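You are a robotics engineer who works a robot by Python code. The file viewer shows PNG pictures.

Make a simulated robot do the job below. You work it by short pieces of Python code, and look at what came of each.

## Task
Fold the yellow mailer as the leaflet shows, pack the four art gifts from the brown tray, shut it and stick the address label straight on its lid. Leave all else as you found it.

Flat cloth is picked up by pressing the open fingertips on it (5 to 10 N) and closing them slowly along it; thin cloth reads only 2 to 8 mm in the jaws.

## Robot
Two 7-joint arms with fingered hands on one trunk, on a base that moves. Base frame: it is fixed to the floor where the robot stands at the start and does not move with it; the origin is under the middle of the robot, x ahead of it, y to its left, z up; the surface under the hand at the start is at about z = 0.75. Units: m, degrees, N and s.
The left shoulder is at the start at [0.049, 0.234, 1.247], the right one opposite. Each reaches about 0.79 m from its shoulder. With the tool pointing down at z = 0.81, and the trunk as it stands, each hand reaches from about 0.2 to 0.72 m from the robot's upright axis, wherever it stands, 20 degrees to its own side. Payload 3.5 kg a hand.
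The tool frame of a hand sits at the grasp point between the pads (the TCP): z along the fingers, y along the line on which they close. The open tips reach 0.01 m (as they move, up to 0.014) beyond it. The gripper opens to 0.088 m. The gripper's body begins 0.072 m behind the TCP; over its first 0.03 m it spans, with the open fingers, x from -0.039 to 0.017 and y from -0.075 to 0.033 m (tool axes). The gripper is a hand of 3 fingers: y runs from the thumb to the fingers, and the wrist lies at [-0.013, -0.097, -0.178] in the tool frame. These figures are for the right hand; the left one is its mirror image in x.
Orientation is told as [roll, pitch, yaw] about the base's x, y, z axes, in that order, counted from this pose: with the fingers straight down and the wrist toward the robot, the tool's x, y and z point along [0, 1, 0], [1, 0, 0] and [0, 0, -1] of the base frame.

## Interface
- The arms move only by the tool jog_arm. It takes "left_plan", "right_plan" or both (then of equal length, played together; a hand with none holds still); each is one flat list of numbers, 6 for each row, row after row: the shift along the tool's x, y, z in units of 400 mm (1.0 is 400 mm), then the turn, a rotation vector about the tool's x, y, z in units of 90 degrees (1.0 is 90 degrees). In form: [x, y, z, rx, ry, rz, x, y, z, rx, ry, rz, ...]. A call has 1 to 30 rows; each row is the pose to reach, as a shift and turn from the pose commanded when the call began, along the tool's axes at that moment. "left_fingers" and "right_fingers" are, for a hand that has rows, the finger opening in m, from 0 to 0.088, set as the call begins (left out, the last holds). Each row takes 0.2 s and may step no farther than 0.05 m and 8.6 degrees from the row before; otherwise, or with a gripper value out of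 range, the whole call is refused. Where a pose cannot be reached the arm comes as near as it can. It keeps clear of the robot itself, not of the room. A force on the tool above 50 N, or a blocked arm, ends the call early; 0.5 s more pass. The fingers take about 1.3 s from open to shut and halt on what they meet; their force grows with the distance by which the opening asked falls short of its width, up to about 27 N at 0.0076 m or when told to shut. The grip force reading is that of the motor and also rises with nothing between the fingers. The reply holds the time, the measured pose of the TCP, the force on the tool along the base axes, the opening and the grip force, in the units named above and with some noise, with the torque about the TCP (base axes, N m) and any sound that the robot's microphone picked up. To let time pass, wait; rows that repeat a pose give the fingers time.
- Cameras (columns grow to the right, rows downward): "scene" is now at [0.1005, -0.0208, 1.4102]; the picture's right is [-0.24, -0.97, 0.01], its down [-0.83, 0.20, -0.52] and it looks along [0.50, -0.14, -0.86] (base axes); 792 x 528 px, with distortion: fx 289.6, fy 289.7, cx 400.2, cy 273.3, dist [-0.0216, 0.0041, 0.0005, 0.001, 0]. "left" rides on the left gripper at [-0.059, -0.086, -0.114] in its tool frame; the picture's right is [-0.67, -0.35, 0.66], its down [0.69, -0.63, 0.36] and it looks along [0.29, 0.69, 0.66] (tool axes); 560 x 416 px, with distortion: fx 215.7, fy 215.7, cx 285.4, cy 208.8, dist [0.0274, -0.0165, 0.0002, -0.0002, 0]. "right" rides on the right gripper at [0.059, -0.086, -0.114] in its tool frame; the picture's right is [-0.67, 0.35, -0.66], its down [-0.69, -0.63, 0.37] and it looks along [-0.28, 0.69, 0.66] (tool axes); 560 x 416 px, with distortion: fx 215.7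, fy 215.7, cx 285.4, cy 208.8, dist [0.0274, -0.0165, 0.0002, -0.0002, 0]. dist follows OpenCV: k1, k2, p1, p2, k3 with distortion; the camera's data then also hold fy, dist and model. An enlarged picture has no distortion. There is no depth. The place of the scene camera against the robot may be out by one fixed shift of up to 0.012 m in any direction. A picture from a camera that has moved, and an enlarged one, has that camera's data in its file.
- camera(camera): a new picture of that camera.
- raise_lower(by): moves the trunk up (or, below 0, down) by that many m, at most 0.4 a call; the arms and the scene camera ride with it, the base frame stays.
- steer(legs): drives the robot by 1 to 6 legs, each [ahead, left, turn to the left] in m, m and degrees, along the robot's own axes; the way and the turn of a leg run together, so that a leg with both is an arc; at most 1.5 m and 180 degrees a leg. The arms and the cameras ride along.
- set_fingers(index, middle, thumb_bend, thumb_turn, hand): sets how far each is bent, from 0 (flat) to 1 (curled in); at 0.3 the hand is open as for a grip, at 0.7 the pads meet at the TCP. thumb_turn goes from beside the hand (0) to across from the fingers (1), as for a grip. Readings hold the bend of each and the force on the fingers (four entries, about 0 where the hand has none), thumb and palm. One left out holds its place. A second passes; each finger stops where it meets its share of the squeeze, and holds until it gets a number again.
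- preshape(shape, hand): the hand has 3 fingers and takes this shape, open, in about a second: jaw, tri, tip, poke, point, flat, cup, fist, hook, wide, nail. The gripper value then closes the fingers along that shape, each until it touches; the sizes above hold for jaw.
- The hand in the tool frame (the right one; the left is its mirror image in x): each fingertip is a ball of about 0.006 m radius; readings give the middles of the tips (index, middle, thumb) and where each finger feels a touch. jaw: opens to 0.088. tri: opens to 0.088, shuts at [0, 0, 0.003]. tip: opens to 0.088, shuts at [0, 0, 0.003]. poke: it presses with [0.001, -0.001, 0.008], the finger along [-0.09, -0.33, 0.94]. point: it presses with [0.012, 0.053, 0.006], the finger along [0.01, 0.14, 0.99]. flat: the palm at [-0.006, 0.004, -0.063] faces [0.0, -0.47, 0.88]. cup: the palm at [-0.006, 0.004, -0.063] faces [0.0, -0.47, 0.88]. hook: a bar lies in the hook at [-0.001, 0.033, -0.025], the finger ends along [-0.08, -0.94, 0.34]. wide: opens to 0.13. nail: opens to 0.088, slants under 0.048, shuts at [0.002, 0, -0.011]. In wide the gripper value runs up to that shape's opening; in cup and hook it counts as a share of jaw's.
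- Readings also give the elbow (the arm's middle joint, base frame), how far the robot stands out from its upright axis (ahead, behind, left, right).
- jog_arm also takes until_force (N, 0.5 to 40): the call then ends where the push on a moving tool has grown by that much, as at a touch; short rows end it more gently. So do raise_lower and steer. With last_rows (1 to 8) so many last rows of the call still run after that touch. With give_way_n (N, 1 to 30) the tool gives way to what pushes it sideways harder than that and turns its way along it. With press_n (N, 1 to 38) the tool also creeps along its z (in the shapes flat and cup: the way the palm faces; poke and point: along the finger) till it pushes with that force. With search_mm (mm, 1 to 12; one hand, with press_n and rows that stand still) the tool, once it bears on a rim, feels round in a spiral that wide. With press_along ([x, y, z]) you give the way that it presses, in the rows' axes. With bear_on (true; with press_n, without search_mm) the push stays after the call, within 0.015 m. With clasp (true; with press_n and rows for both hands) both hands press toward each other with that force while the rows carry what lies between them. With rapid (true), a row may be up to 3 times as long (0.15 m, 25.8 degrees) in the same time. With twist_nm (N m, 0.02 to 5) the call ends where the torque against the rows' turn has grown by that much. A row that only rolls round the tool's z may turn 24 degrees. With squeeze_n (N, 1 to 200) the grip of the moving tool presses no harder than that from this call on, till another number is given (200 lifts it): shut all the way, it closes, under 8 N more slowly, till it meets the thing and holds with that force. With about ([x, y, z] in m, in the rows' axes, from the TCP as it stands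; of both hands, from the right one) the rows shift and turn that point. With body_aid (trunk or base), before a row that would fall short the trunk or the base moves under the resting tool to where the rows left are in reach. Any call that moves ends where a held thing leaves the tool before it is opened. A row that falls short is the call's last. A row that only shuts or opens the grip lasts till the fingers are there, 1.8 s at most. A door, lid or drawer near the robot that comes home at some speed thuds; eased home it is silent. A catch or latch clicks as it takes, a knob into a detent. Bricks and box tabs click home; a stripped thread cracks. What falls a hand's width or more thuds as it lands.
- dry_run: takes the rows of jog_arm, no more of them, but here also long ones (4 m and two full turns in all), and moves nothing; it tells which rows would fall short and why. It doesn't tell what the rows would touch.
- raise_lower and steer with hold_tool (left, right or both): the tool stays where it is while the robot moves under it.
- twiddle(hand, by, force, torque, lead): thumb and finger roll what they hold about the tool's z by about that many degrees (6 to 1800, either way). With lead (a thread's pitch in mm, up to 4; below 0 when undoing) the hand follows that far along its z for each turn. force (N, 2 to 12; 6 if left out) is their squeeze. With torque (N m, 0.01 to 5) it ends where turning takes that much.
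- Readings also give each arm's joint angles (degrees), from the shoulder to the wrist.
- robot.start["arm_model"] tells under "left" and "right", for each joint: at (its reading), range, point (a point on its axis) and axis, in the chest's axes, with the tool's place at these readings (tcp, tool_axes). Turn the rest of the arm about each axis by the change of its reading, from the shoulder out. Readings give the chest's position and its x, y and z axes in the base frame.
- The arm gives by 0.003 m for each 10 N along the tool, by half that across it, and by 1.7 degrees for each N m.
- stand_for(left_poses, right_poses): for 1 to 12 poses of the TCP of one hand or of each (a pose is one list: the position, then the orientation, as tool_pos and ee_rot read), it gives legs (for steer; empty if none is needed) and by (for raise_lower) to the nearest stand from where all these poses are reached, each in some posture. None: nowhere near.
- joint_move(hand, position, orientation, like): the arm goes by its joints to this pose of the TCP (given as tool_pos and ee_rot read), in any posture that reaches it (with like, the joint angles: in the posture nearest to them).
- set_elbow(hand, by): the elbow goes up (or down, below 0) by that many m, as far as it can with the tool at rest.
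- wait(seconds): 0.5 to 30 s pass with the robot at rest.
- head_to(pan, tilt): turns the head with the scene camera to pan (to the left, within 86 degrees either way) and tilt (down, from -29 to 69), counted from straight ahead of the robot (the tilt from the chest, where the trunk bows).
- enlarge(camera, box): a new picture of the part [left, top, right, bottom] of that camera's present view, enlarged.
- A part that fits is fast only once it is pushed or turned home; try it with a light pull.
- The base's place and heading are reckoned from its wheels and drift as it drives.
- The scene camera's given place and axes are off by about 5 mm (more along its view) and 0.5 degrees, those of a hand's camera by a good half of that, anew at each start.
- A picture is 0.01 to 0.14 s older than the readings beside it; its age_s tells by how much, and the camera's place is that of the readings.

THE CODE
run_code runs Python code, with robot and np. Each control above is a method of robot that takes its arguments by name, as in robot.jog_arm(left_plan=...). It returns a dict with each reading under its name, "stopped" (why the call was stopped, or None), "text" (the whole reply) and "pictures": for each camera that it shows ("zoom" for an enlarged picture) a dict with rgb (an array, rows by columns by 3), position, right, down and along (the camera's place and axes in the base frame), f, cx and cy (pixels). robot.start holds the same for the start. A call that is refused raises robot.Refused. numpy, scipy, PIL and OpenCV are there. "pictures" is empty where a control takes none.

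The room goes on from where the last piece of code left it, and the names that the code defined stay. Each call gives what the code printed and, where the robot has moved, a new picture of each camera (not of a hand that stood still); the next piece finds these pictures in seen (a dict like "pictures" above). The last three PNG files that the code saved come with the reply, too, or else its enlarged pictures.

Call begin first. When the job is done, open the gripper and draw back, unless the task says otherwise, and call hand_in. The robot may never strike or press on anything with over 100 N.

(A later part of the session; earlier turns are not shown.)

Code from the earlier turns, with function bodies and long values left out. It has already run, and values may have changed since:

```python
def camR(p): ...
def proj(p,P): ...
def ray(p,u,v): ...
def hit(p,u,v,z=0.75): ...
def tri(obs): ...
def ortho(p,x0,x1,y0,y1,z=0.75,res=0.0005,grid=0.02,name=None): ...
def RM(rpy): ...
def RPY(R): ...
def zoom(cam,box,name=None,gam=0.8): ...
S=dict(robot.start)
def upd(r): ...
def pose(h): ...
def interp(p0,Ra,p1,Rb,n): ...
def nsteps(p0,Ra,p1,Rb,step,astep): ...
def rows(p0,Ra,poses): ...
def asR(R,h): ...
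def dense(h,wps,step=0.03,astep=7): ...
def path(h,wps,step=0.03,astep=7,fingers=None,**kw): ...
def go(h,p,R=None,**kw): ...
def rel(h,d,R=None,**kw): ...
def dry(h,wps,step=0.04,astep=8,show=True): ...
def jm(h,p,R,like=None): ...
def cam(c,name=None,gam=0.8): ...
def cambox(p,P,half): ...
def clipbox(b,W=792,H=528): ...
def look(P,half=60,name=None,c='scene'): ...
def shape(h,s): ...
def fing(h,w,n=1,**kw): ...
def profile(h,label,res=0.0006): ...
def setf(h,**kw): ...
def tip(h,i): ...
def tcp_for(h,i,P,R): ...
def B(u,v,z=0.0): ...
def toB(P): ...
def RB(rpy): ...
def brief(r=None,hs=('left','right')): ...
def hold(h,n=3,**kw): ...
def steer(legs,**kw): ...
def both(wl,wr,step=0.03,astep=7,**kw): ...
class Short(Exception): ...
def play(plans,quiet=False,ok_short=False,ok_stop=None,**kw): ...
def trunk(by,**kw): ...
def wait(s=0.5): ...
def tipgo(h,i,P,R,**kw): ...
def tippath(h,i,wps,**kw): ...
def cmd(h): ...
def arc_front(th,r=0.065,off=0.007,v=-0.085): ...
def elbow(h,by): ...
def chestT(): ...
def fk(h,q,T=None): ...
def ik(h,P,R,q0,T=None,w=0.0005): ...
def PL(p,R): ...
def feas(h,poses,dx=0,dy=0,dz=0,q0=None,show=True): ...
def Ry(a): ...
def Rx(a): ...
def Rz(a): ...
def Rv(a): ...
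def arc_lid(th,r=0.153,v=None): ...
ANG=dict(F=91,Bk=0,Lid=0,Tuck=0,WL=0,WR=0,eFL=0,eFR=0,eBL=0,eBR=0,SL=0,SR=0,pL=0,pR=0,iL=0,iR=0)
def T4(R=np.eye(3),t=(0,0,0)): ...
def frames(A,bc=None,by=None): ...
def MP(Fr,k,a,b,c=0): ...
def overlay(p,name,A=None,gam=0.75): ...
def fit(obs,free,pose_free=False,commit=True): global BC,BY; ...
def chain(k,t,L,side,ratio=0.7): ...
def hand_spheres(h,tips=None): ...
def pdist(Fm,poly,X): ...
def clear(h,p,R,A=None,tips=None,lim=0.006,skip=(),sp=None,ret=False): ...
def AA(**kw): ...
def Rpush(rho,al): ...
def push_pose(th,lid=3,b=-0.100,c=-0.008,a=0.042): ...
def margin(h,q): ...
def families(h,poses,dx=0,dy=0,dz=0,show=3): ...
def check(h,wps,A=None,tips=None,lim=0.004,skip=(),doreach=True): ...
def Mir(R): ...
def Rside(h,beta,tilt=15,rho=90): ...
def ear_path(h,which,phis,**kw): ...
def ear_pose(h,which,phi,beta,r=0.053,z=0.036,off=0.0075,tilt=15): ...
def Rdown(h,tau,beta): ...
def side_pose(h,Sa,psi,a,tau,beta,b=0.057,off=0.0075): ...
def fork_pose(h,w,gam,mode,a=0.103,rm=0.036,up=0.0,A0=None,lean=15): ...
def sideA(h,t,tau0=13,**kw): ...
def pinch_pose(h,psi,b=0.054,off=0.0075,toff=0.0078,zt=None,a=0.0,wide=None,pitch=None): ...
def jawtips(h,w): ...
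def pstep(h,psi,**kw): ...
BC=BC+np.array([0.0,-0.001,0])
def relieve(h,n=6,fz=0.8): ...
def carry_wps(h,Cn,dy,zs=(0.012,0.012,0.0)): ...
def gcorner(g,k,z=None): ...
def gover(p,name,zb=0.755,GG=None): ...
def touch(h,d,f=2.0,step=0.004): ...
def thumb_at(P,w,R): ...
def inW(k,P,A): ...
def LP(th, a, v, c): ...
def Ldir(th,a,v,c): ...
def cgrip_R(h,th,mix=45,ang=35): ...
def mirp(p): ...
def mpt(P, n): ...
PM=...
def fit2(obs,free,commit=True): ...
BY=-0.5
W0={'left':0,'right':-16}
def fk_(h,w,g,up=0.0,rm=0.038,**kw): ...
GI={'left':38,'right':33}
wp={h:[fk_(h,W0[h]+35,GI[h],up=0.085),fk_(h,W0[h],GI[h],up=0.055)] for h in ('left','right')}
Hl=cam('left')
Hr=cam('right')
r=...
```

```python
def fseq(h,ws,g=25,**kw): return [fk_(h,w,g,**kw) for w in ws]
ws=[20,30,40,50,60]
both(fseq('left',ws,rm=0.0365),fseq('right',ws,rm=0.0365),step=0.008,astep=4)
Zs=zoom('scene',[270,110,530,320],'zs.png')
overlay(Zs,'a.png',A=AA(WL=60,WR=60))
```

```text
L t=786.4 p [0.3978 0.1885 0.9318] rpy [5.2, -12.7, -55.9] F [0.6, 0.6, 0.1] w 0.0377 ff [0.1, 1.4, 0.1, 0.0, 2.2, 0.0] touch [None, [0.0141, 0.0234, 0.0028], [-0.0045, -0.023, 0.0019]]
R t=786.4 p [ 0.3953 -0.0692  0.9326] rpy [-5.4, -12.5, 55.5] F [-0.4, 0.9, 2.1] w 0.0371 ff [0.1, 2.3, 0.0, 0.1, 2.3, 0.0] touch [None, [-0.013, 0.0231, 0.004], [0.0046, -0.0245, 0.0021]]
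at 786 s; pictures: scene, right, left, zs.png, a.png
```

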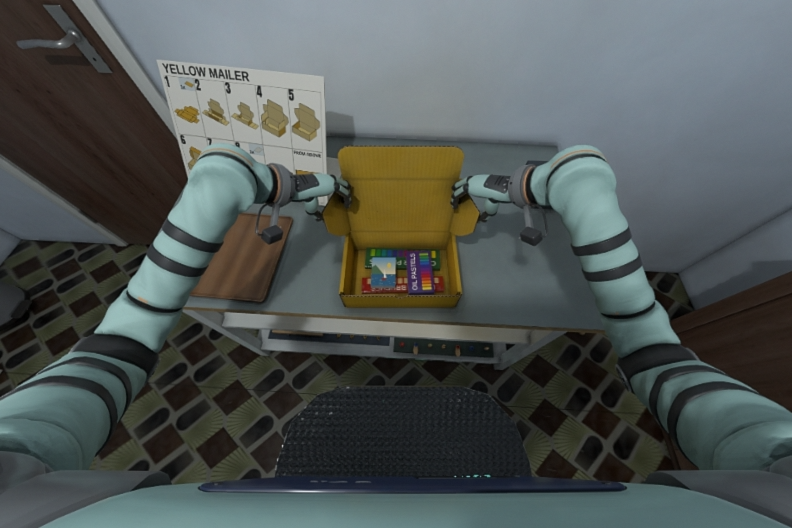

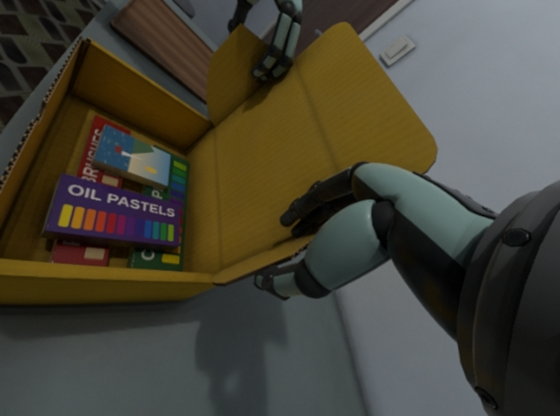

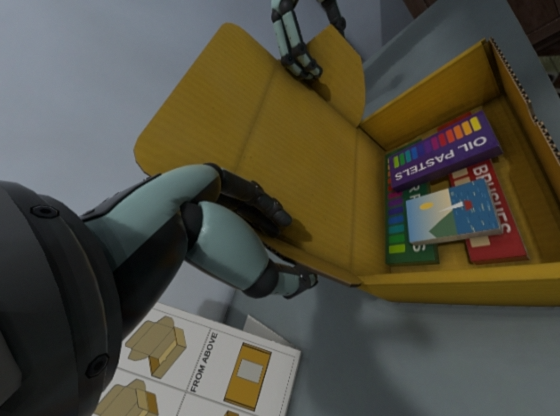

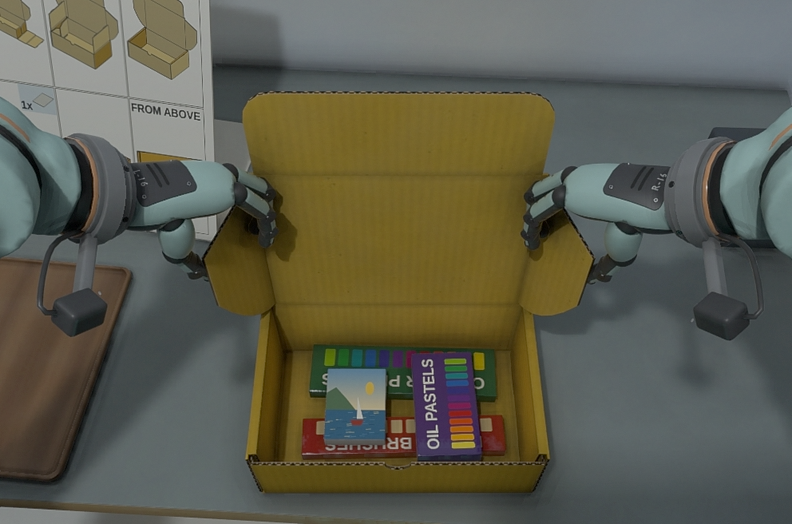

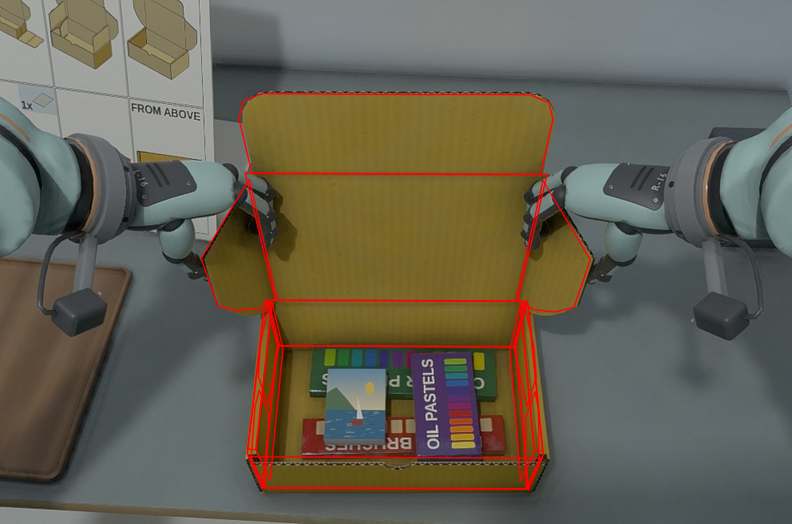

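```python
ws=[(70,0.037),(80,0.038),(90,0.0385),(98,0.039),(105,0.0395)]
both([fk_('left',w,25,rm=r_) for w,r_ in ws],[fk_('right',w,25,rm=r_) for w,r_ in ws],step=0.008,astep=4)
Zs=zoom('scene',[270,110,530,320],'zs.png')
overlay(Zs,'a.png',A=AA(WL=105,WR=105))
for w in (95,85,75,68):
    both([fk_('left',w,25,rm=0.038)],[fk_('right',w,25,rm=0.038)],step=0.008,astep=4)
Zs=zoom('scene',[270,110,530,320])
overlay(Zs,'b.png',A=AA(WL=68,WR=68))
```

```text
L t=789.5 p [0.3945 0.1561 0.934 ] rpy [6.1, -12.3, -11.4] F [-0.4, 1.1, 0.0] w 0.038 ff [0.1, 0.0, 0.0, 0.0, 0.1, 0.0] touch None
R t=789.5 p [ 0.3922 -0.0389  0.932 ] rpy [-6.2, -12.6, 9.6] F [-0.4, -0.6, 0.7] w 0.0385 ff [0.0, 2.0, 0.1, 0.0, 1.5, 0.1] touch [None, [-0.0144, 0.0227, 0.0029], [0.0039, -0.0224, 0.0026]]
L t=790.8 p [0.3925 0.1648 0.9316] rpy [6.2, -12.6, -20.7] F [0.3, 0.4, -0.1] w 0.0369 ff [0.0, 0.1, 0.0, 0.0, 0.0, 0.0] touch None
R t=790.8 p [ 0.3918 -0.0458  0.9329] rpy [-5.9, -12.5, 20.2] F [-0.4, -0.3, -0.5] w 0.0377 ff [0.1, 0.4, 0.1, 0.1, 1.0, 0.1] touch [None, [-0.0143, 0.0223, 0.0028], [0.0066, -0.0225, 0.0031]]
L t=791.9 p [0.3936 0.17   0.9314] rpy [5.6, -12.3, -31.2] F [0.0, 0.2, -0.3] w 0.0369 ff [0.0, 0.1, 0.0, 0.0, 0.1, 0.0] touch None
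R t=791.9 p [ 0.3916 -0.0515  0.9323] rpy [-6.1, -12.1, 30.2] F [-0.1, -0.7, -0.2] w 0.0361 ff [0.1, 0.0, 0.0, 0.1, 0.7, 0.0] touch [None, None, [0.0045, -0.0231, 0.0024]]
L t=793.0 p [0.3943 0.1797 0.9339] rpy [5.8, -12.7, -41.2] F [-0.1, -0.6, -0.1] w 0.0369 ff [0.1, 0.0, 0.1, 0.0, 0.0, 0.0] touch None
R t=793.0 p [ 0.3908 -0.0614  0.9323] rpy [-5.2, -12.6, 40.0] F [1.0, 0.2, -0.5] w 0.0383 ff [0.0, 0.5, 0.0, 0.0, 0.2, 0.1] touch [None, [-0.014, 0.0229, 0.0025], [0.0056, -0.0238, 0.0019]]
L t=793.8 p [0.3952 0.182  0.9314] rpy [5.2, -12.7, -48.2] F [0.1, 0.2, -0.8] w 0.0369 ff [0.1, 0.1, 0.0, 0.0, 0.1, 0.0] touch None
R t=793.8 p [ 0.3946 -0.0649  0.9318] rpy [-5.5, -12.8, 47.2] F [-0.3, 0.2, -0.3] w 0.0383 ff [0.0, 0.0, 0.0, 0.1, 0.2, 0.1] touch None
at 794 s; pictures: scene, right, left, zs.png, a.png, b.png
```

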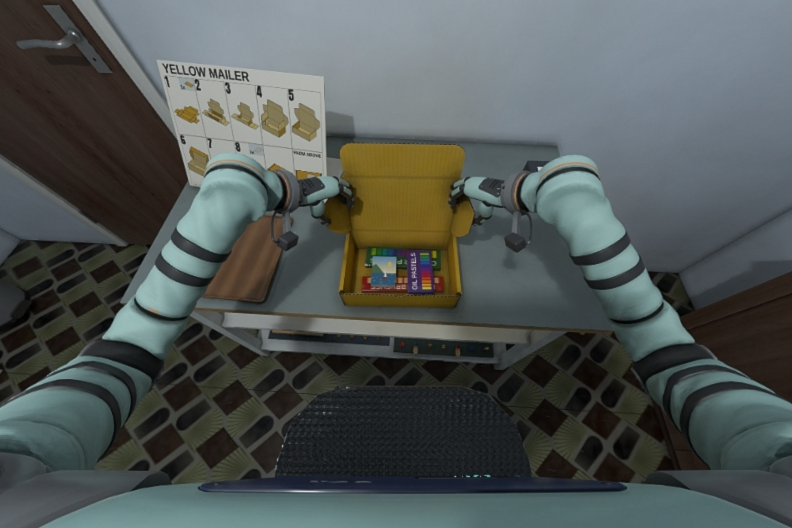

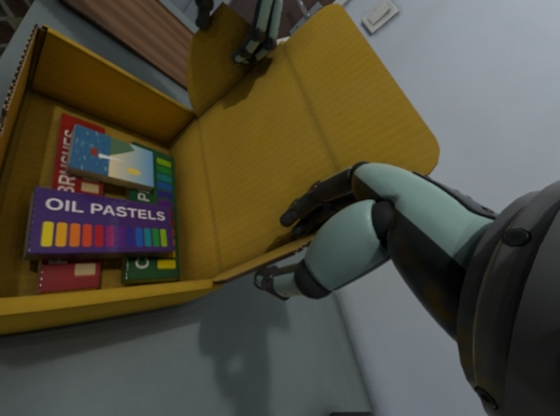

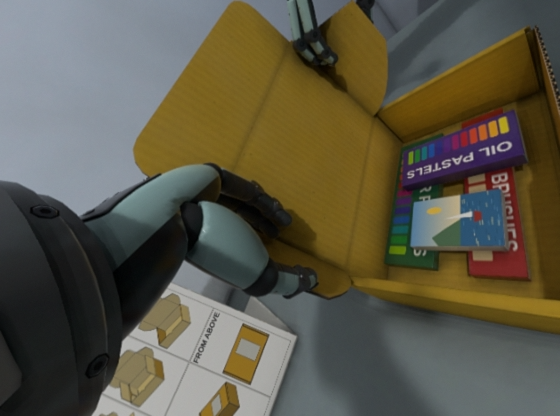

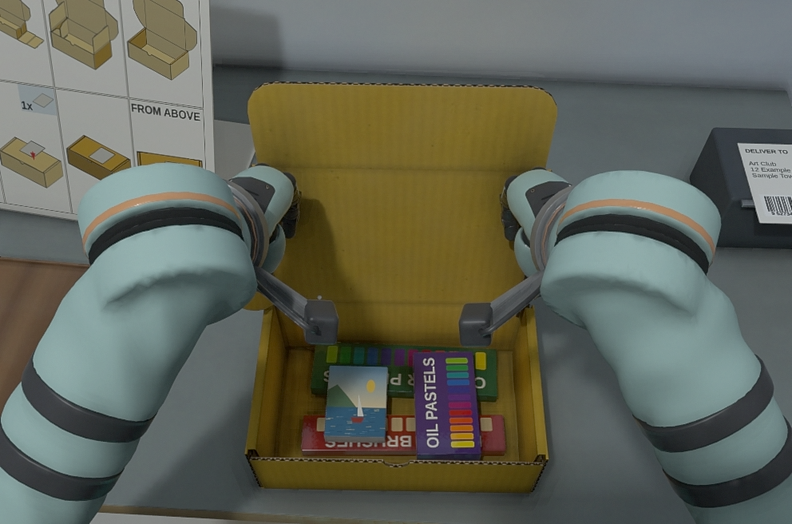

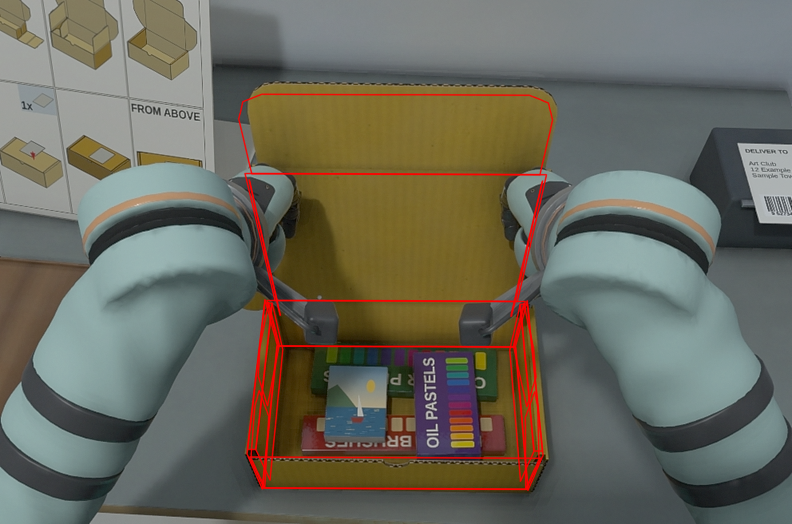

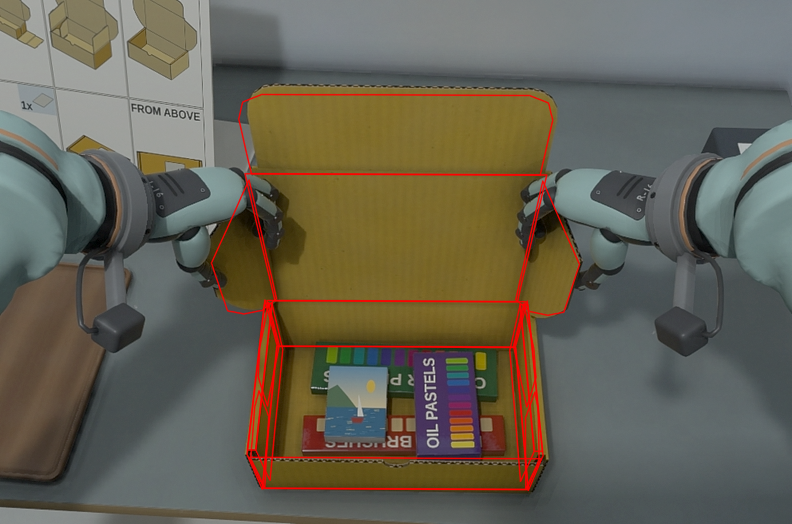

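```python
wl=[fk_('left',72,27,rm=0.038),fk_('left',72,27,rm=0.040,up=0.065)]
wr=[fk_('right',68,38,rm=0.040),fk_('right',68,38,rm=0.042,up=0.065)]
both(wl,wr,step=0.01)
pl=np.array([0.30,0.36,0.98])
both([(pl,RM([0,0,-55]))],[(mirp(pl),RM([0,0,55]))])
Zs=zoom('scene',[295,135,505,315],'zs.png')
Zl=zoom('left',[170,10,420,200],'zl.png')
Zr=zoom('right',[150,10,400,200],'zr.png')
```

```text
L t=796.0 p [0.3936 0.1811 0.9969] rpy [6.0, -12.3, -45.8] F [-0.3, -0.6, 0.3] w 0.0369 ff [0.0, 0.0, 0.0, 0.0, 0.1, 0.0] touch None
R t=796.0 p [ 0.3889 -0.0661  0.9966] rpy [-8.3, -11.1, 60.1] F [-0.6, 0.1, 0.2] w 0.0383 ff [0.1, 0.0, 0.0, 0.1, 0.0, 0.0] touch None
L t=798.2 p [0.2993 0.3606 0.9792] rpy [0.1, 0.1, -55.1] F [-0.2, 0.1, 0.4] w 0.0368 ff [0.0, 0.1, 0.1, 0.0, 0.0, 0.0] touch None
R t=798.2 p [ 0.302  -0.2402  0.9793] rpy [0.1, 0.2, 55.0] F [-0.7, 0.3, -0.3] w 0.0383 ff [0.0, 0.0, 0.0, 0.0, 0.1, 0.1] touch None
at 798 s; pictures: scene, right, left, zs.png, zl.png, zr.png
```

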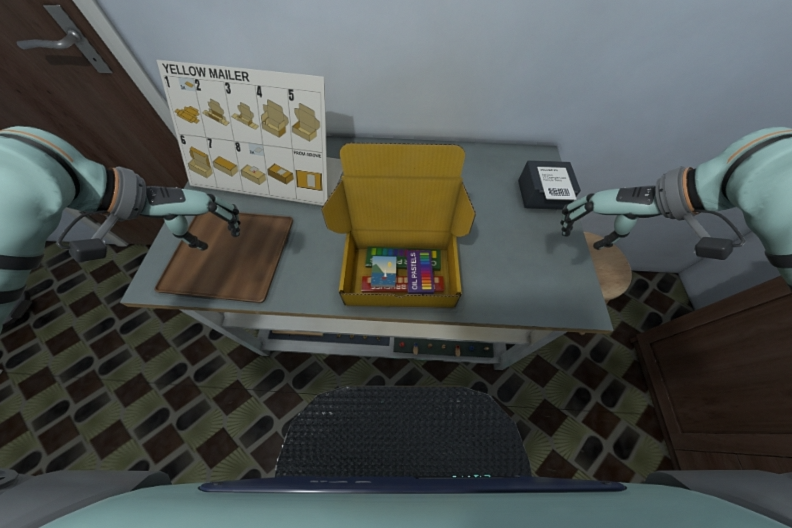

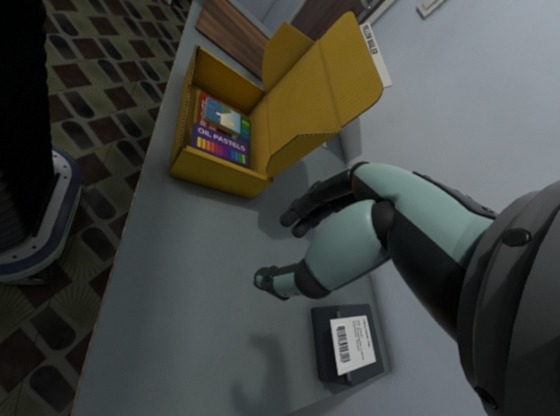

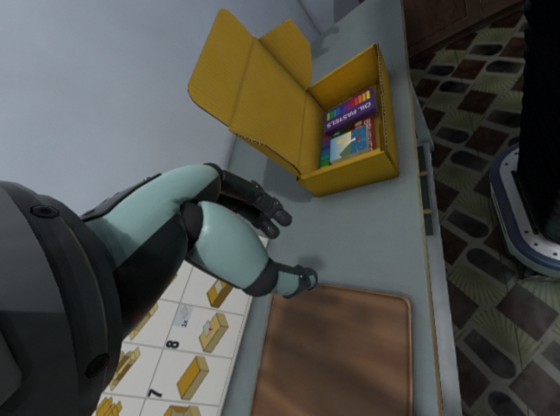

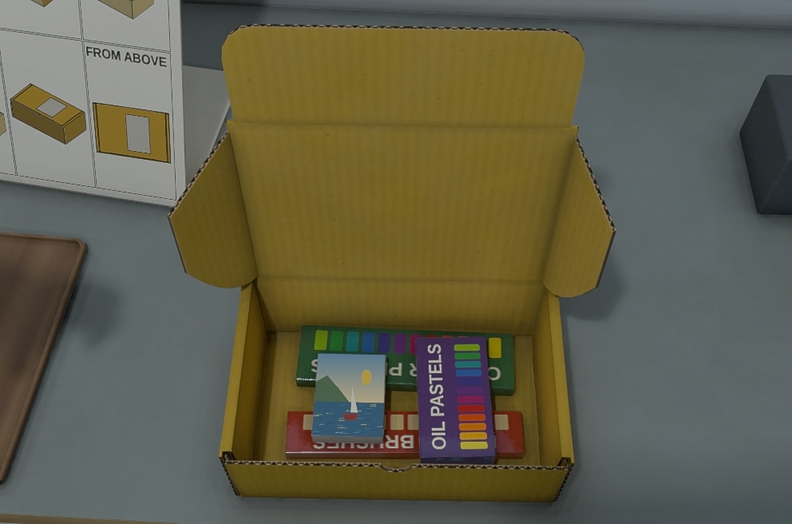

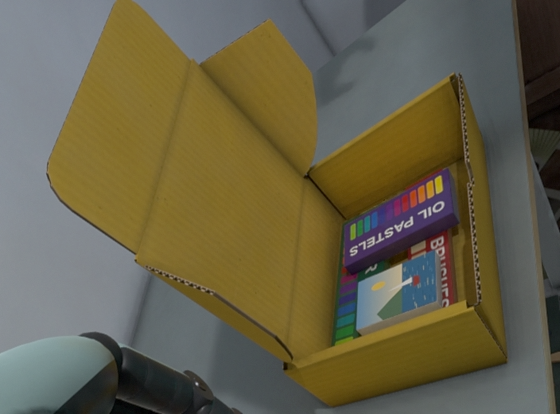

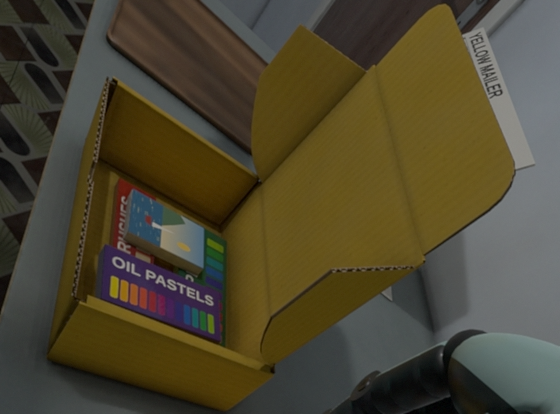

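```python
PM.update(wL=60,wR=70)
ob=[(Zs,dict(ftL=(220,457),ftR=(573,463),fbL=(238,495),fbR=(557,500),btL=(241,286),btR=(559,292),lidL=(227,123),lidR=(578,126),wtL=(169,215),wtR=(615,229))),
(Zl,dict(ftR=(457,72),ftL=(475,307),fbL=(506,362),btL=(285,372),bbL=(331,406),lidL=(135,262),wtL=(214,293),wtR=(268,18))),
(Zr,dict(ftL=(110,78),ftR=(76,299),fbR=(50,358),btR=(274,371),bbR=(226,411),lidR=(425,262),wtR=(332,271),wtL=(303,25)))]
r=fit2(ob,['x','y','yaw','th','wL','wR','db'])
for o in ob: fit2([o],['x','y','yaw','th','wL','wR'],commit=False)
def sync():
    global BY
    BY=float(PM['yaw']); c=np.array([PM['x'],PM['y'],0.75])+Rz(BY)@np.array([PM['hu']+PM['db']-0.0807,0,0]); BC[:]=c
    ANG.update(Lid=PM['th']+1.3,WL=PM['wL'],WR=PM['wR'],Tuck=PM['ph'])
sync(); print(BC,BY,ANG)
overlay(Zs,'a.png'); overlay(Zl,'b.png'); overlay(Zr,'c.png')
```

```text
{'x': 0.3529, 'y': 0.0578, 'yaw': -1.4779, 'th': -5.3586, 'wL': 56.915, 'wR': 68.5864, 'db': -0.0034} rms mm 3.18
{'x': 0.3472, 'y': 0.0565, 'yaw': -1.28, 'th': -6.271, 'wL': 57.6882, 'wR': 68.9859} rms mm 1.49
{'x': 0.3571, 'y': 0.0562, 'yaw': -1.2924, 'th': -5.5639, 'wL': 56.3905, 'wR': 77.9956} rms mm 1.29
{'x': 0.3542, 'y': 0.0611, 'yaw': -1.5016, 'th': -5.648, 'wL': 80.8694, 'wR': 67.3822} rms mm 2.02
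[0.3464 0.058  0.75  ] -1.477912612383132 {'F': 88, 'Bk': 88.7, 'Lid': np.float64(-4.0585835411351425), 'Tuck': 1.0, 'WL': np.float64(56.91503183972883), 'WR': np.float64(68.58641686167323), 'eFL': 88, 'eFR': 86, 'eBL': 86, 'eBR': 84, 'SL': 90, 'SR': 90, 'pL': 90, 'pR': 90, 'iL': 90, 'iR': 90}
at 798 s; pictures: a.png, b.png, c.png
```

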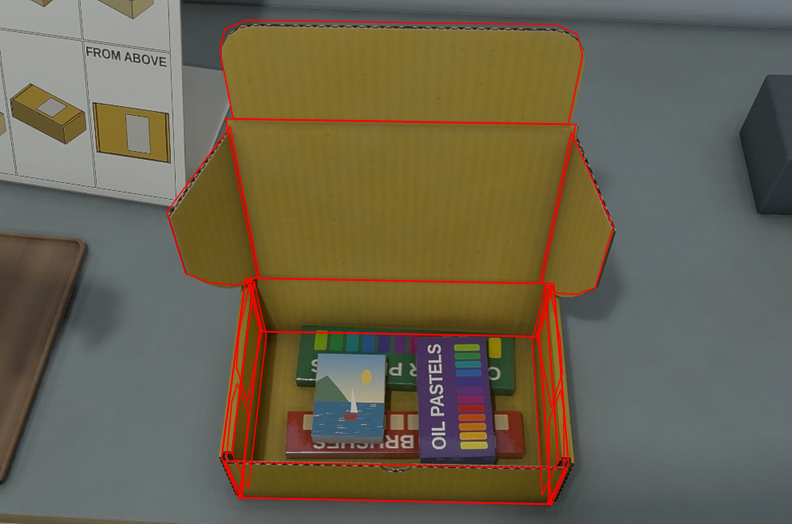

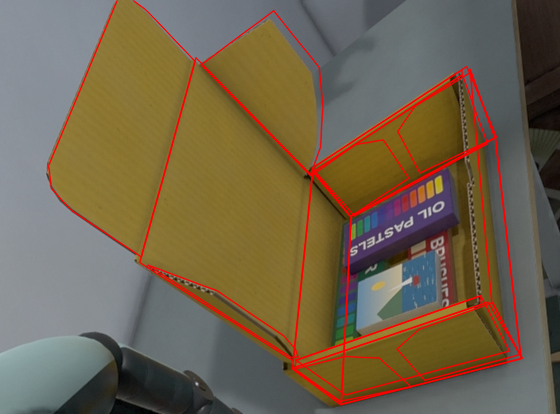

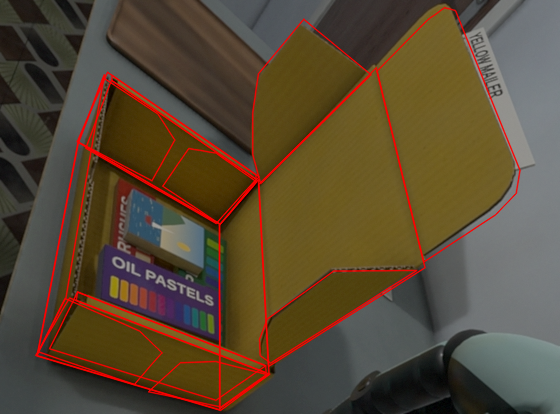

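```python
_mpt0=mpt
def mpt(P,n):
    s=1 if n[-1]=='L' else -1; k=n[:-1]
    if k=='bt': return np.array([P['x'],P['y'],0.75])+Rz(P['yaw'])@np.array([P['hu'],s*P['hv'],P['H']])
    if k=='h': return np.array([P['x'],P['y'],0.75])+Rz(P['yaw'])@np.array([P['hu']+P['db'],s*0.1125,P['H']])
    return _mpt0(P,n)
ob[0][1].update(hL=(257,277),hR=(546,281)); ob[1][1].update(hL=(291,362),hR=(305,177)); ob[2][1].update(hL=(262,186))
r=fit2(ob,['x','y','yaw','th','wL','wR','db','df','hu'])
sync(); print(BC,BY)
HU,HZ=0.0807,0.076
def tuckdirs(th,ph):
    er=Ldir(th+ph,1,0,0); n=-Ldir(th+ph,0,0,1)   # along flap, outer normal
    return er,n
def A_pose(th,ph,R,r=0.055,v=0.0,gap=0.0,tips=None):
    er,n=tuckdirs(th,ph); T=np.array(tips if tips is not None else jawtips('right',0.0))@R.T
    c=LP(th,0.154,v,0); ev=Ldir(0,0,1,0)
    i=np.argmin(T@n)
    return c+er*(r-T[i]@er)+n*(0.007+gap-T[i]@n)-ev*(T[i]@ev)
RA=Rz(BY)@Rx(35)@RM([0,0,90]); RBs=Rz(BY)@Ry(-80)@RM([0,0,-90])
def B_pose(th,a,gap=0.0,v=0.0):
    T=np.array(jawtips('left',0.0))@RBs.T; n=Ldir(th,0,0,1); i=np.argmin(T@n)
    return LP(th,a,v,0.007+gap)-T[i]
def aB(ph): return float(np.interp(ph,[0,50,100],[0.140,0.140,0.108]))
for ph in (0,25,50,70,85,100,106):
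    A=AA(Lid=1.3,Tuck=ph)
    pa=A_pose(0,ph,RA); pb=B_pose(0,aB(ph))
    print(ph,toB(pa),clear('right',pa,RA,A=A,tips=jawtips('right',0),lim=0.005),'|',toB(pb),clear('left',pb,RBs,A=A,tips=jawtips('left',0),lim=0.005))
```

```text
{'x': 0.3513, 'y': 0.0578, 'yaw': -1.4482, 'th': -3.8372, 'wL': 56.8807, 'wR': 68.6311, 'db': 0.0026, 'df': 0.0028, 'hu': 0.0772} rms mm 3.14
[0.3504 0.0578 0.75  ] -1.4482163883588306
0 [ 0.0927 -0.0066  0.284 ] {'Tuck:index2': -1, 'Tuck:index3': -1, 'Tuck:indextip': 0, 'Tuck:thumb1': 4, 'Tuck:thumb2': 1, 'Tuck:thumb3': 3, 'Tuck:thumbtip': 5} | [0.0692 0.006  0.2077] {'Lid:indextip': 2, 'Lid:middletip': 0, 'Lid:thumbtip': 3}
25 [ 0.0688 -0.0066  0.2818] {'Tuck:index3': 3, 'Tuck:indextip': 0, 'Tuck:thumb2': 3, 'Tuck:thumb3': 3, 'Tuck:thumbtip': 2} | [0.0692 0.006  0.2077] {'Lid:indextip': 2, 'Lid:middletip': 0, 'Lid:thumbtip': 3}
50 [0.0431 0.0038 0.2758] {'Tuck:indextip': 2, 'Tuck:thumb2': 4, 'Tuck:thumb3': 3, 'Tuck:thumbtip': 1} | [0.0692 0.006  0.2077] {'Lid:indextip': 2, 'Lid:middletip': 0, 'Lid:thumbtip': 3}
70 [0.0314 0.0038 0.2605] {'Tuck:indextip': 5, 'Tuck:thumb3': 4, 'Tuck:thumbtip': 1} | [0.0692 0.006  0.1949] {'Lid:indextip': 2, 'Lid:middletip': 0, 'Lid:thumbtip': 3}
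85 [0.0265 0.0038 0.2468] {'Tuck:thumb3': 4, 'Tuck:thumbtip': 1} | [0.0692 0.006  0.1853] {'Lid:indextip': 2, 'Lid:middletip': 0, 'Lid:thumbtip': 3}
100 [0.0253 0.0038 0.2324] {'Tuck:thumb3': 4, 'Tuck:thumbtip': 1} | [0.0692 0.006  0.1757] {'Lid:indextip': 2, 'Lid:middletip': 0, 'Lid:thumbtip': 3}
106 [0.0259 0.0038 0.2266] {'Tuck:middletip': 4, 'Tuck:thumb3': 4, 'Tuck:thumbtip': 1} | [0.0692 0.006  0.1757] {'Lid:indextip': 2, 'Lid:middletip': 0, 'Lid:thumbtip': 3, 'Tuck:middle1': 5}
at 798 s; pictures: none, as the robot has not moved
```

```python
r=robot.jog_arm(left_plan=[0]*6*4,right_plan=[0]*6*4,left_fingers=0.0,right_fingers=0.0,squeeze_n=15); upd(r)
wl=[(B(-0.03,0.17,0.23),Ry(-45)@RM([0,0,-75])),(B(-0.01,0.06,0.215),RBs),(B_pose(0,0.140,gap=0.012),RBs)]
wr=[(B(0.04,-0.20,0.32),Rx(25)@RM([0,0,75])),(A_pose(-4,0,RA,r=0.10,gap=0.015),RA),(A_pose(-4,0,RA,gap=0.012),RA)]
c1,o1=check('left',wl,tips=jawtips('left',0),lim=0.008); c2,o2=check('right',wr,tips=jawtips('right',0),lim=0.008)
dry('right',wr+[(A_pose(0,ph,RA),RA) for ph in (0,50,100)]); dry('left',wl+[(B_pose(0,a),RBs) for a in (0.14,0.108)])
if o1 and o2 and not c1 and not c2:
    both(wl,wr)
    print(S['left_joint angles'],S['right_joint angles'])
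    Hl=cam('left'); Hr=cam('right'); overlay(Hl,'a.png'); overlay(Hr,'b.png')
```

```text
check left {} every row is in reach
check right {} every row is in reach
dry right every row is in reach
right fingertips at the last pose, as now bent (base frame): [[0.371, 0.064, 0.983], [0.382, 0.061, 0.982], [0.375, 0.058, 0.981]]
dry left every row is in reach
left fingertips at the last pose, as now bent (base frame): [[0.422, 0.06, 0.921], [0.424, 0.062, 0.935], [0.421, 0.063, 0.927]]
L t=804.4 p [0.4083 0.0628 0.9577] rpy [80.1, -0.2, -91.3] F [0.6, -0.5, -0.1] w 0.0 ff [0.1, 0.1, 0.0, 0.1, 0.0, 0.0] touch None
R t=804.4 p [0.4675 0.047  1.0333] rpy [-0.2, -35.0, 88.5] F [0.0, 0.0, 0.6] w 0.0 ff [0.1, 0.0, 0.0, 0.0, 0.0, 0.0] touch None
[17.6, 12.5, -31.7, 113.4, 19.9, -39.0, -65.9] [57.8, 19.3, -14.2, 65.8, 122.4, -90.5, -35.1]
at 804 s; pictures: scene, right, left, a.png, b.png
```

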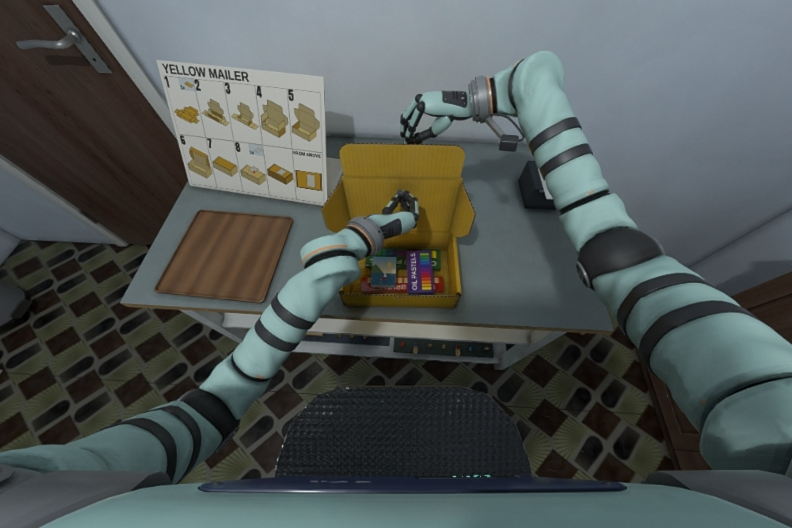

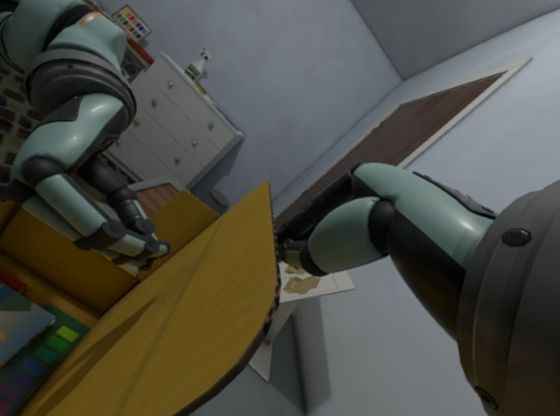

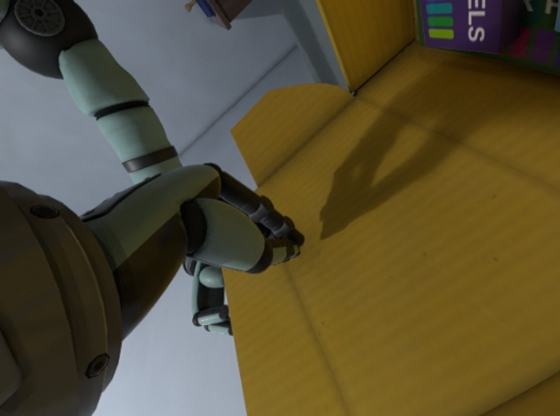

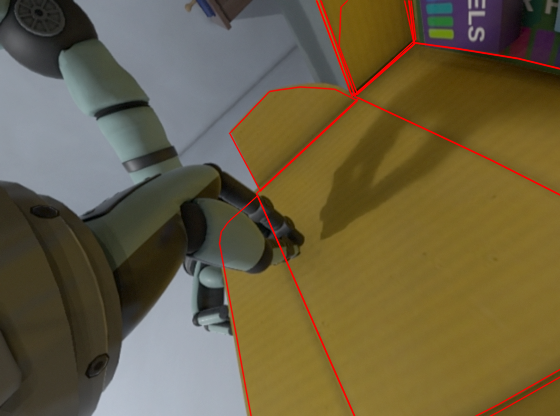

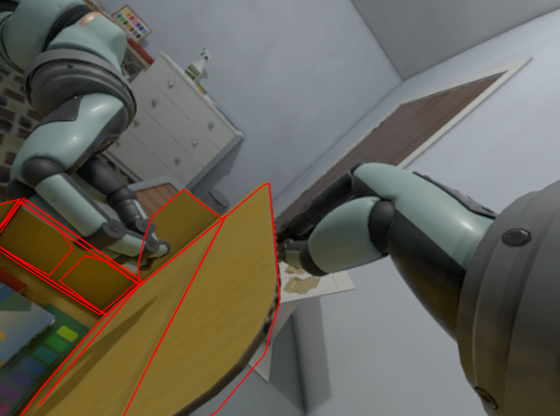

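```python
def crease(phs,r=0.052):
    wl=[(B_pose(0,aB(ph)),RBs) for ph in phs]
    wr=[(A_pose(0,ph,RA,r=r),RA) for ph in phs]
    both(wl,wr,step=0.006)
crease([0,10,20])
crease([30,40,50])
Hl=cam('left'); Hr=cam('right'); A=AA(Lid=1.3,Tuck=50); overlay(Hl,'a.png',A=A); overlay(Hr,'b.png',A=A)
```

```text
L t=806.5 p [0.4173 0.0615 0.959 ] rpy [79.9, -0.1, -91.4] F [-5.0, -0.6, -1.2] w 0.0 ff [0.0, 0.0, 0.1, 0.0, 0.0, 0.1] touch None
R t=806.5 p [0.425  0.0498 1.0313] rpy [-0.2, -35.1, 88.9] F [4.6, 0.4, 0.9] w 0.0 ff [0.0, 0.0, 0.0, 0.0, 0.0, 0.0] touch None
L t=808.5 p [0.42   0.0614 0.9564] rpy [79.9, 0.3, -91.5] F [-5.3, 1.7, -3.1] w 0.0 ff [0.0, 14.6, 0.0, 0.1, 0.1, 0.0] touch [None, [0.008, -0.0029, 0.0065], None]
R t=808.5 p [0.3953 0.0602 1.0239] rpy [0.3, -34.9, 88.3] F [5.0, -0.8, 2.6] w 0.0 ff [0.0, 0.1, 0.1, 0.1, 0.1, 0.1] touch None
at 808 s; pictures: scene, right, left, a.png, b.png
```

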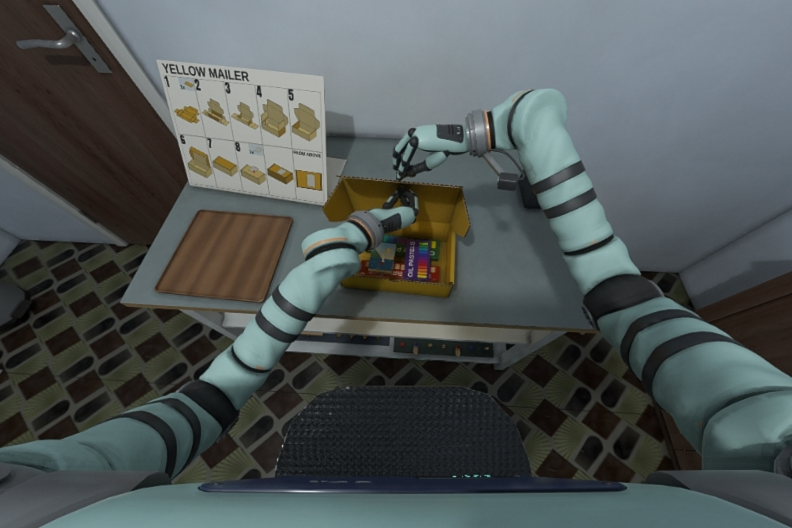

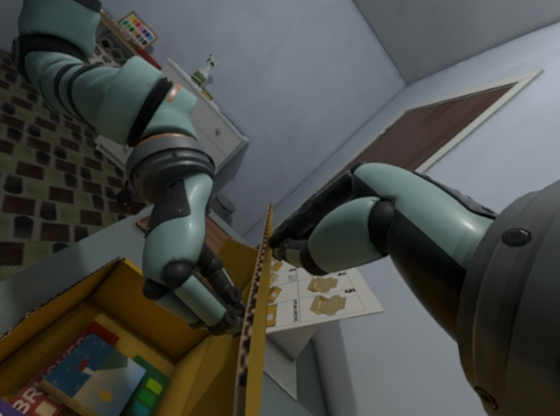

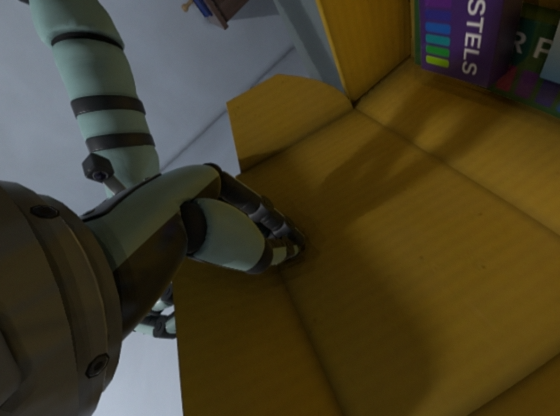

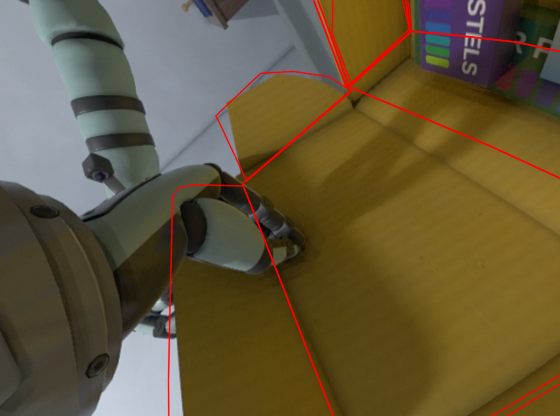

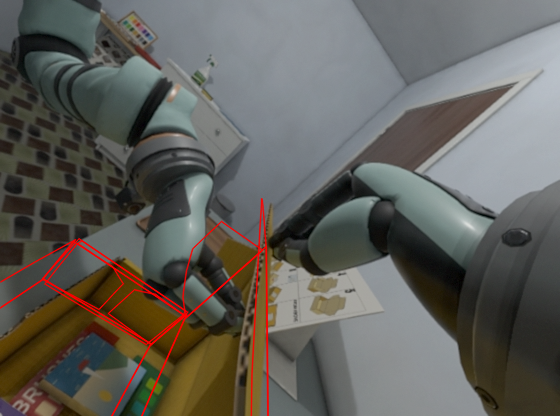

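```python
Zs=zoom('scene',[295,135,505,315],'zs.png')
overlay(Zs,'a.png',A=AA(Lid=1.3,Tuck=50))
Zr=cam('right','zr.png')
```

```text
at 808 s; pictures: zs.png, a.png, zr.png
```

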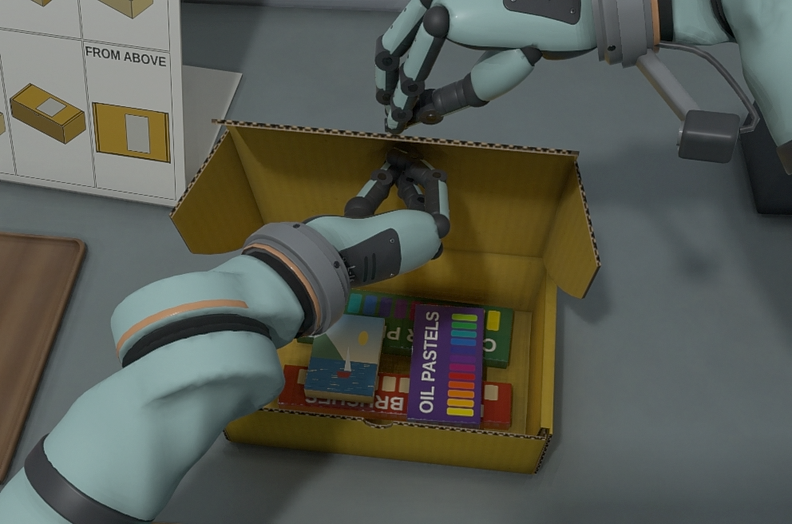

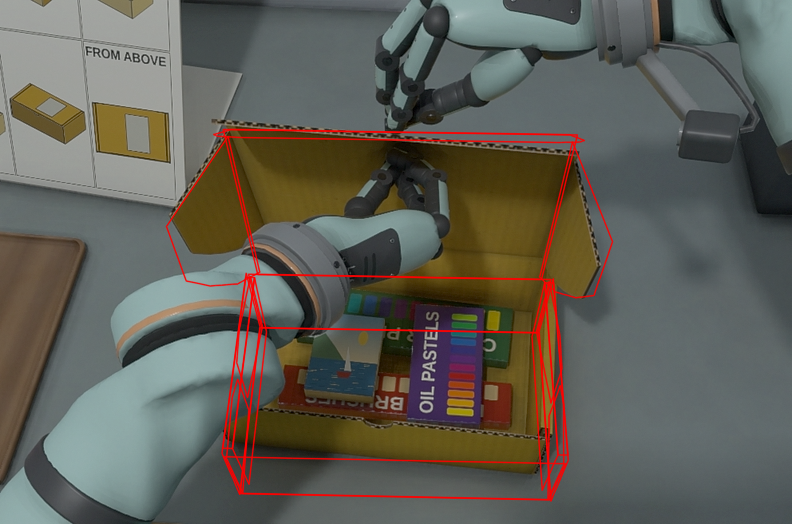

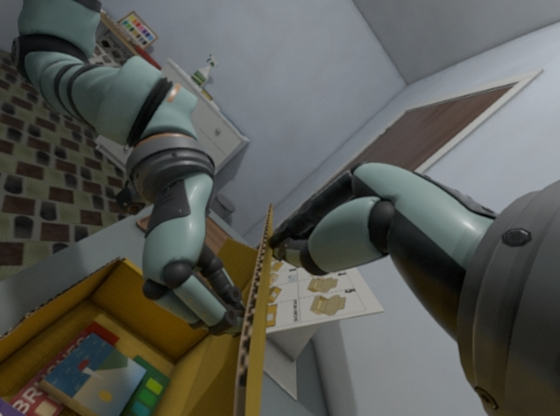

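```python
SC_OFF=np.array([0.0035,0.001])  # scene-only fits read this much short of the hand cameras
PM.update(th=9,ph=38)
r=fit2([(Zs,dict(ftR=(551,431),fbR=(538,472),fbL=(224,436),wtL=(170,215),wtR=(599,264),hR=(541,258),tsL=(213,121),tsR=(579,153)))],['x','y','yaw','th','ph'])
PM['x']+=SC_OFF[0]; PM['y']+=SC_OFF[1]; sync(); print(BC,BY,ANG['Lid'],ANG['Tuck'])
overlay(Zs,'a.png'); overlay(Zr,'b.png'); overlay(Hl,'c.png')
def inL(k,P): return inW(k,P,ANG).round(4)
for h,k in (('left','Lid'),('right','Tuck')):
    p,R=pose(h); print(h,[inL(k,p+R@np.array(t)) for t in S[h+'_fingertips']])
```

```text
{'x': 0.385, 'y': 0.0612, 'yaw': -7.1882, 'th': 12.5297, 'ph': 35.3519} rms mm 1.66
[0.3876 0.0623 0.75  ] -7.188177887793186 13.829689077707288 35.35188675001595
left [array([0.1303, 0.0015, 0.0179]), array([0.1455, 0.0029, 0.014 ]), array([0.1375, 0.0037, 0.0177])]
right [array([ 0.0644,  0.0005, -0.0044]), array([ 0.0548,  0.0017, -0.0137]), array([ 0.0589, -0.0021, -0.0093])]
at 808 s; pictures: a.png, b.png, c.png
```

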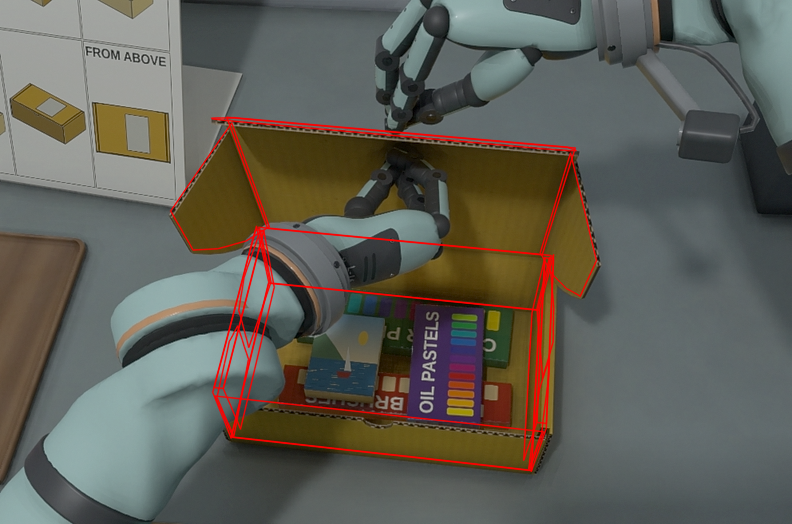

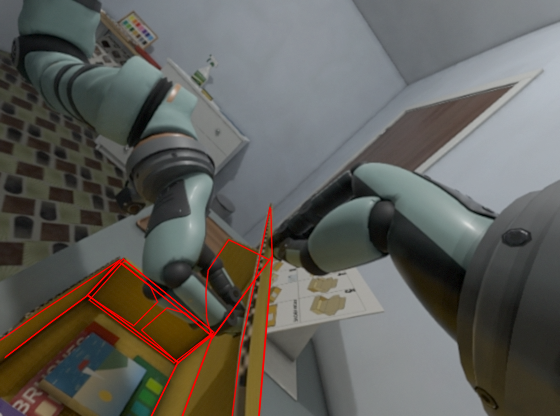

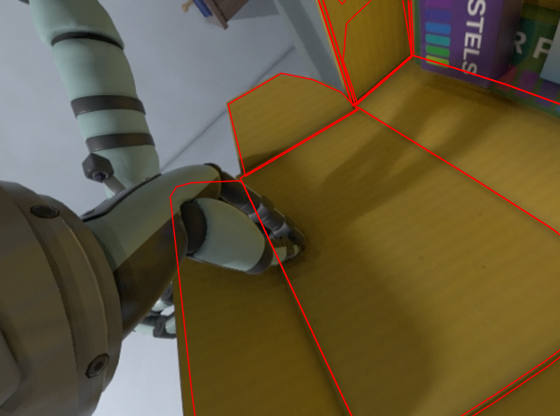

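```python
PM['x']-=0.005; sync()
TH=PM['th']
def aB(ph): return float(np.interp(ph,[0,45,100],[0.143,0.143,0.100]))
for ph in (35,50,70,85,100,104):
    A=AA(Tuck=ph)
    pa=A_pose(TH,ph,RA,r=0.053); pb=B_pose(TH,aB(ph))
    print(ph,pa,clear('right',pa,RA,A=A,tips=jawtips('right',0),lim=0.003),'|',pb,clear('left',pb,RBs,A=A,tips=jawtips('left',0),lim=0.005))
print(pose('right')[0],pose('left')[0])
def crease(phs,rs):
    wl=[(B_pose(TH,aB(ph)),RBs) for ph in phs]
    wr=[(A_pose(TH,ph,RA,r=r),RA) for ph,r in zip(phs,rs)]
    both(wl,wr,step=0.006)
crease([42,50,60,70],[0.058,0.056,0.054,0.053])
Zs=zoom('scene',[295,135,505,315]); overlay(Zs,'a.png',A=AA(Tuck=70))
Zr=cam('right'); overlay(Zr,'b.png',A=AA(Tuck=70))
```

```text
35 [0.3955 0.0645 1.0224] {'Tuck:indextip': 1, 'Tuck:thumbtip': 1} | [0.4207 0.0631 0.9557] {'Lid:middletip': 0}
50 [0.3861 0.0657 1.0121] {'Tuck:thumbtip': 1} | [0.4215 0.063  0.9519] {'Lid:middletip': 0}
70 [0.3783 0.0667 0.9952] {'Tuck:thumbtip': 1} | [0.4249 0.0626 0.9367] {'Lid:middletip': 0}
85 [0.3765 0.0669 0.9814] {'Tuck:thumbtip': 1} | [0.4274 0.0622 0.9252] {'Lid:middletip': 0}
100 [0.3783 0.0667 0.9676] {'Tuck:thumbtip': 1} | [0.43   0.0619 0.9138] {'Lid:middletip': 0, 'Tuck:middle1': 3, 'Tuck:palm': 0}
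104 [0.3794 0.0665 0.964 ] {'Tuck:middletip': 3, 'Tuck:thumbtip': 1} | [0.43   0.0619 0.9138] {'Lid:middletip': 0, 'Tuck:middle1': -1, 'Tuck:palm': -3}
[0.3953 0.0602 1.0239] [0.42   0.0614 0.9564]
L t=810.7 p [0.4262 0.0629 0.9381] rpy [80.3, -0.2, -91.6] F [-1.2, -0.1, 1.3] w 0.0 ff [0.0, 0.0, 0.1, 0.1, 0.0, 0.1] touch None
R t=810.7 p [0.3769 0.0658 0.9955] rpy [-0.4, -35.1, 88.8] F [0.2, -2.1, 4.5] w 0.0 ff [0.1, 0.1, 0.0, 0.0, 0.0, 0.0] touch None
at 811 s; pictures: scene, right, left, a.png, b.png
```

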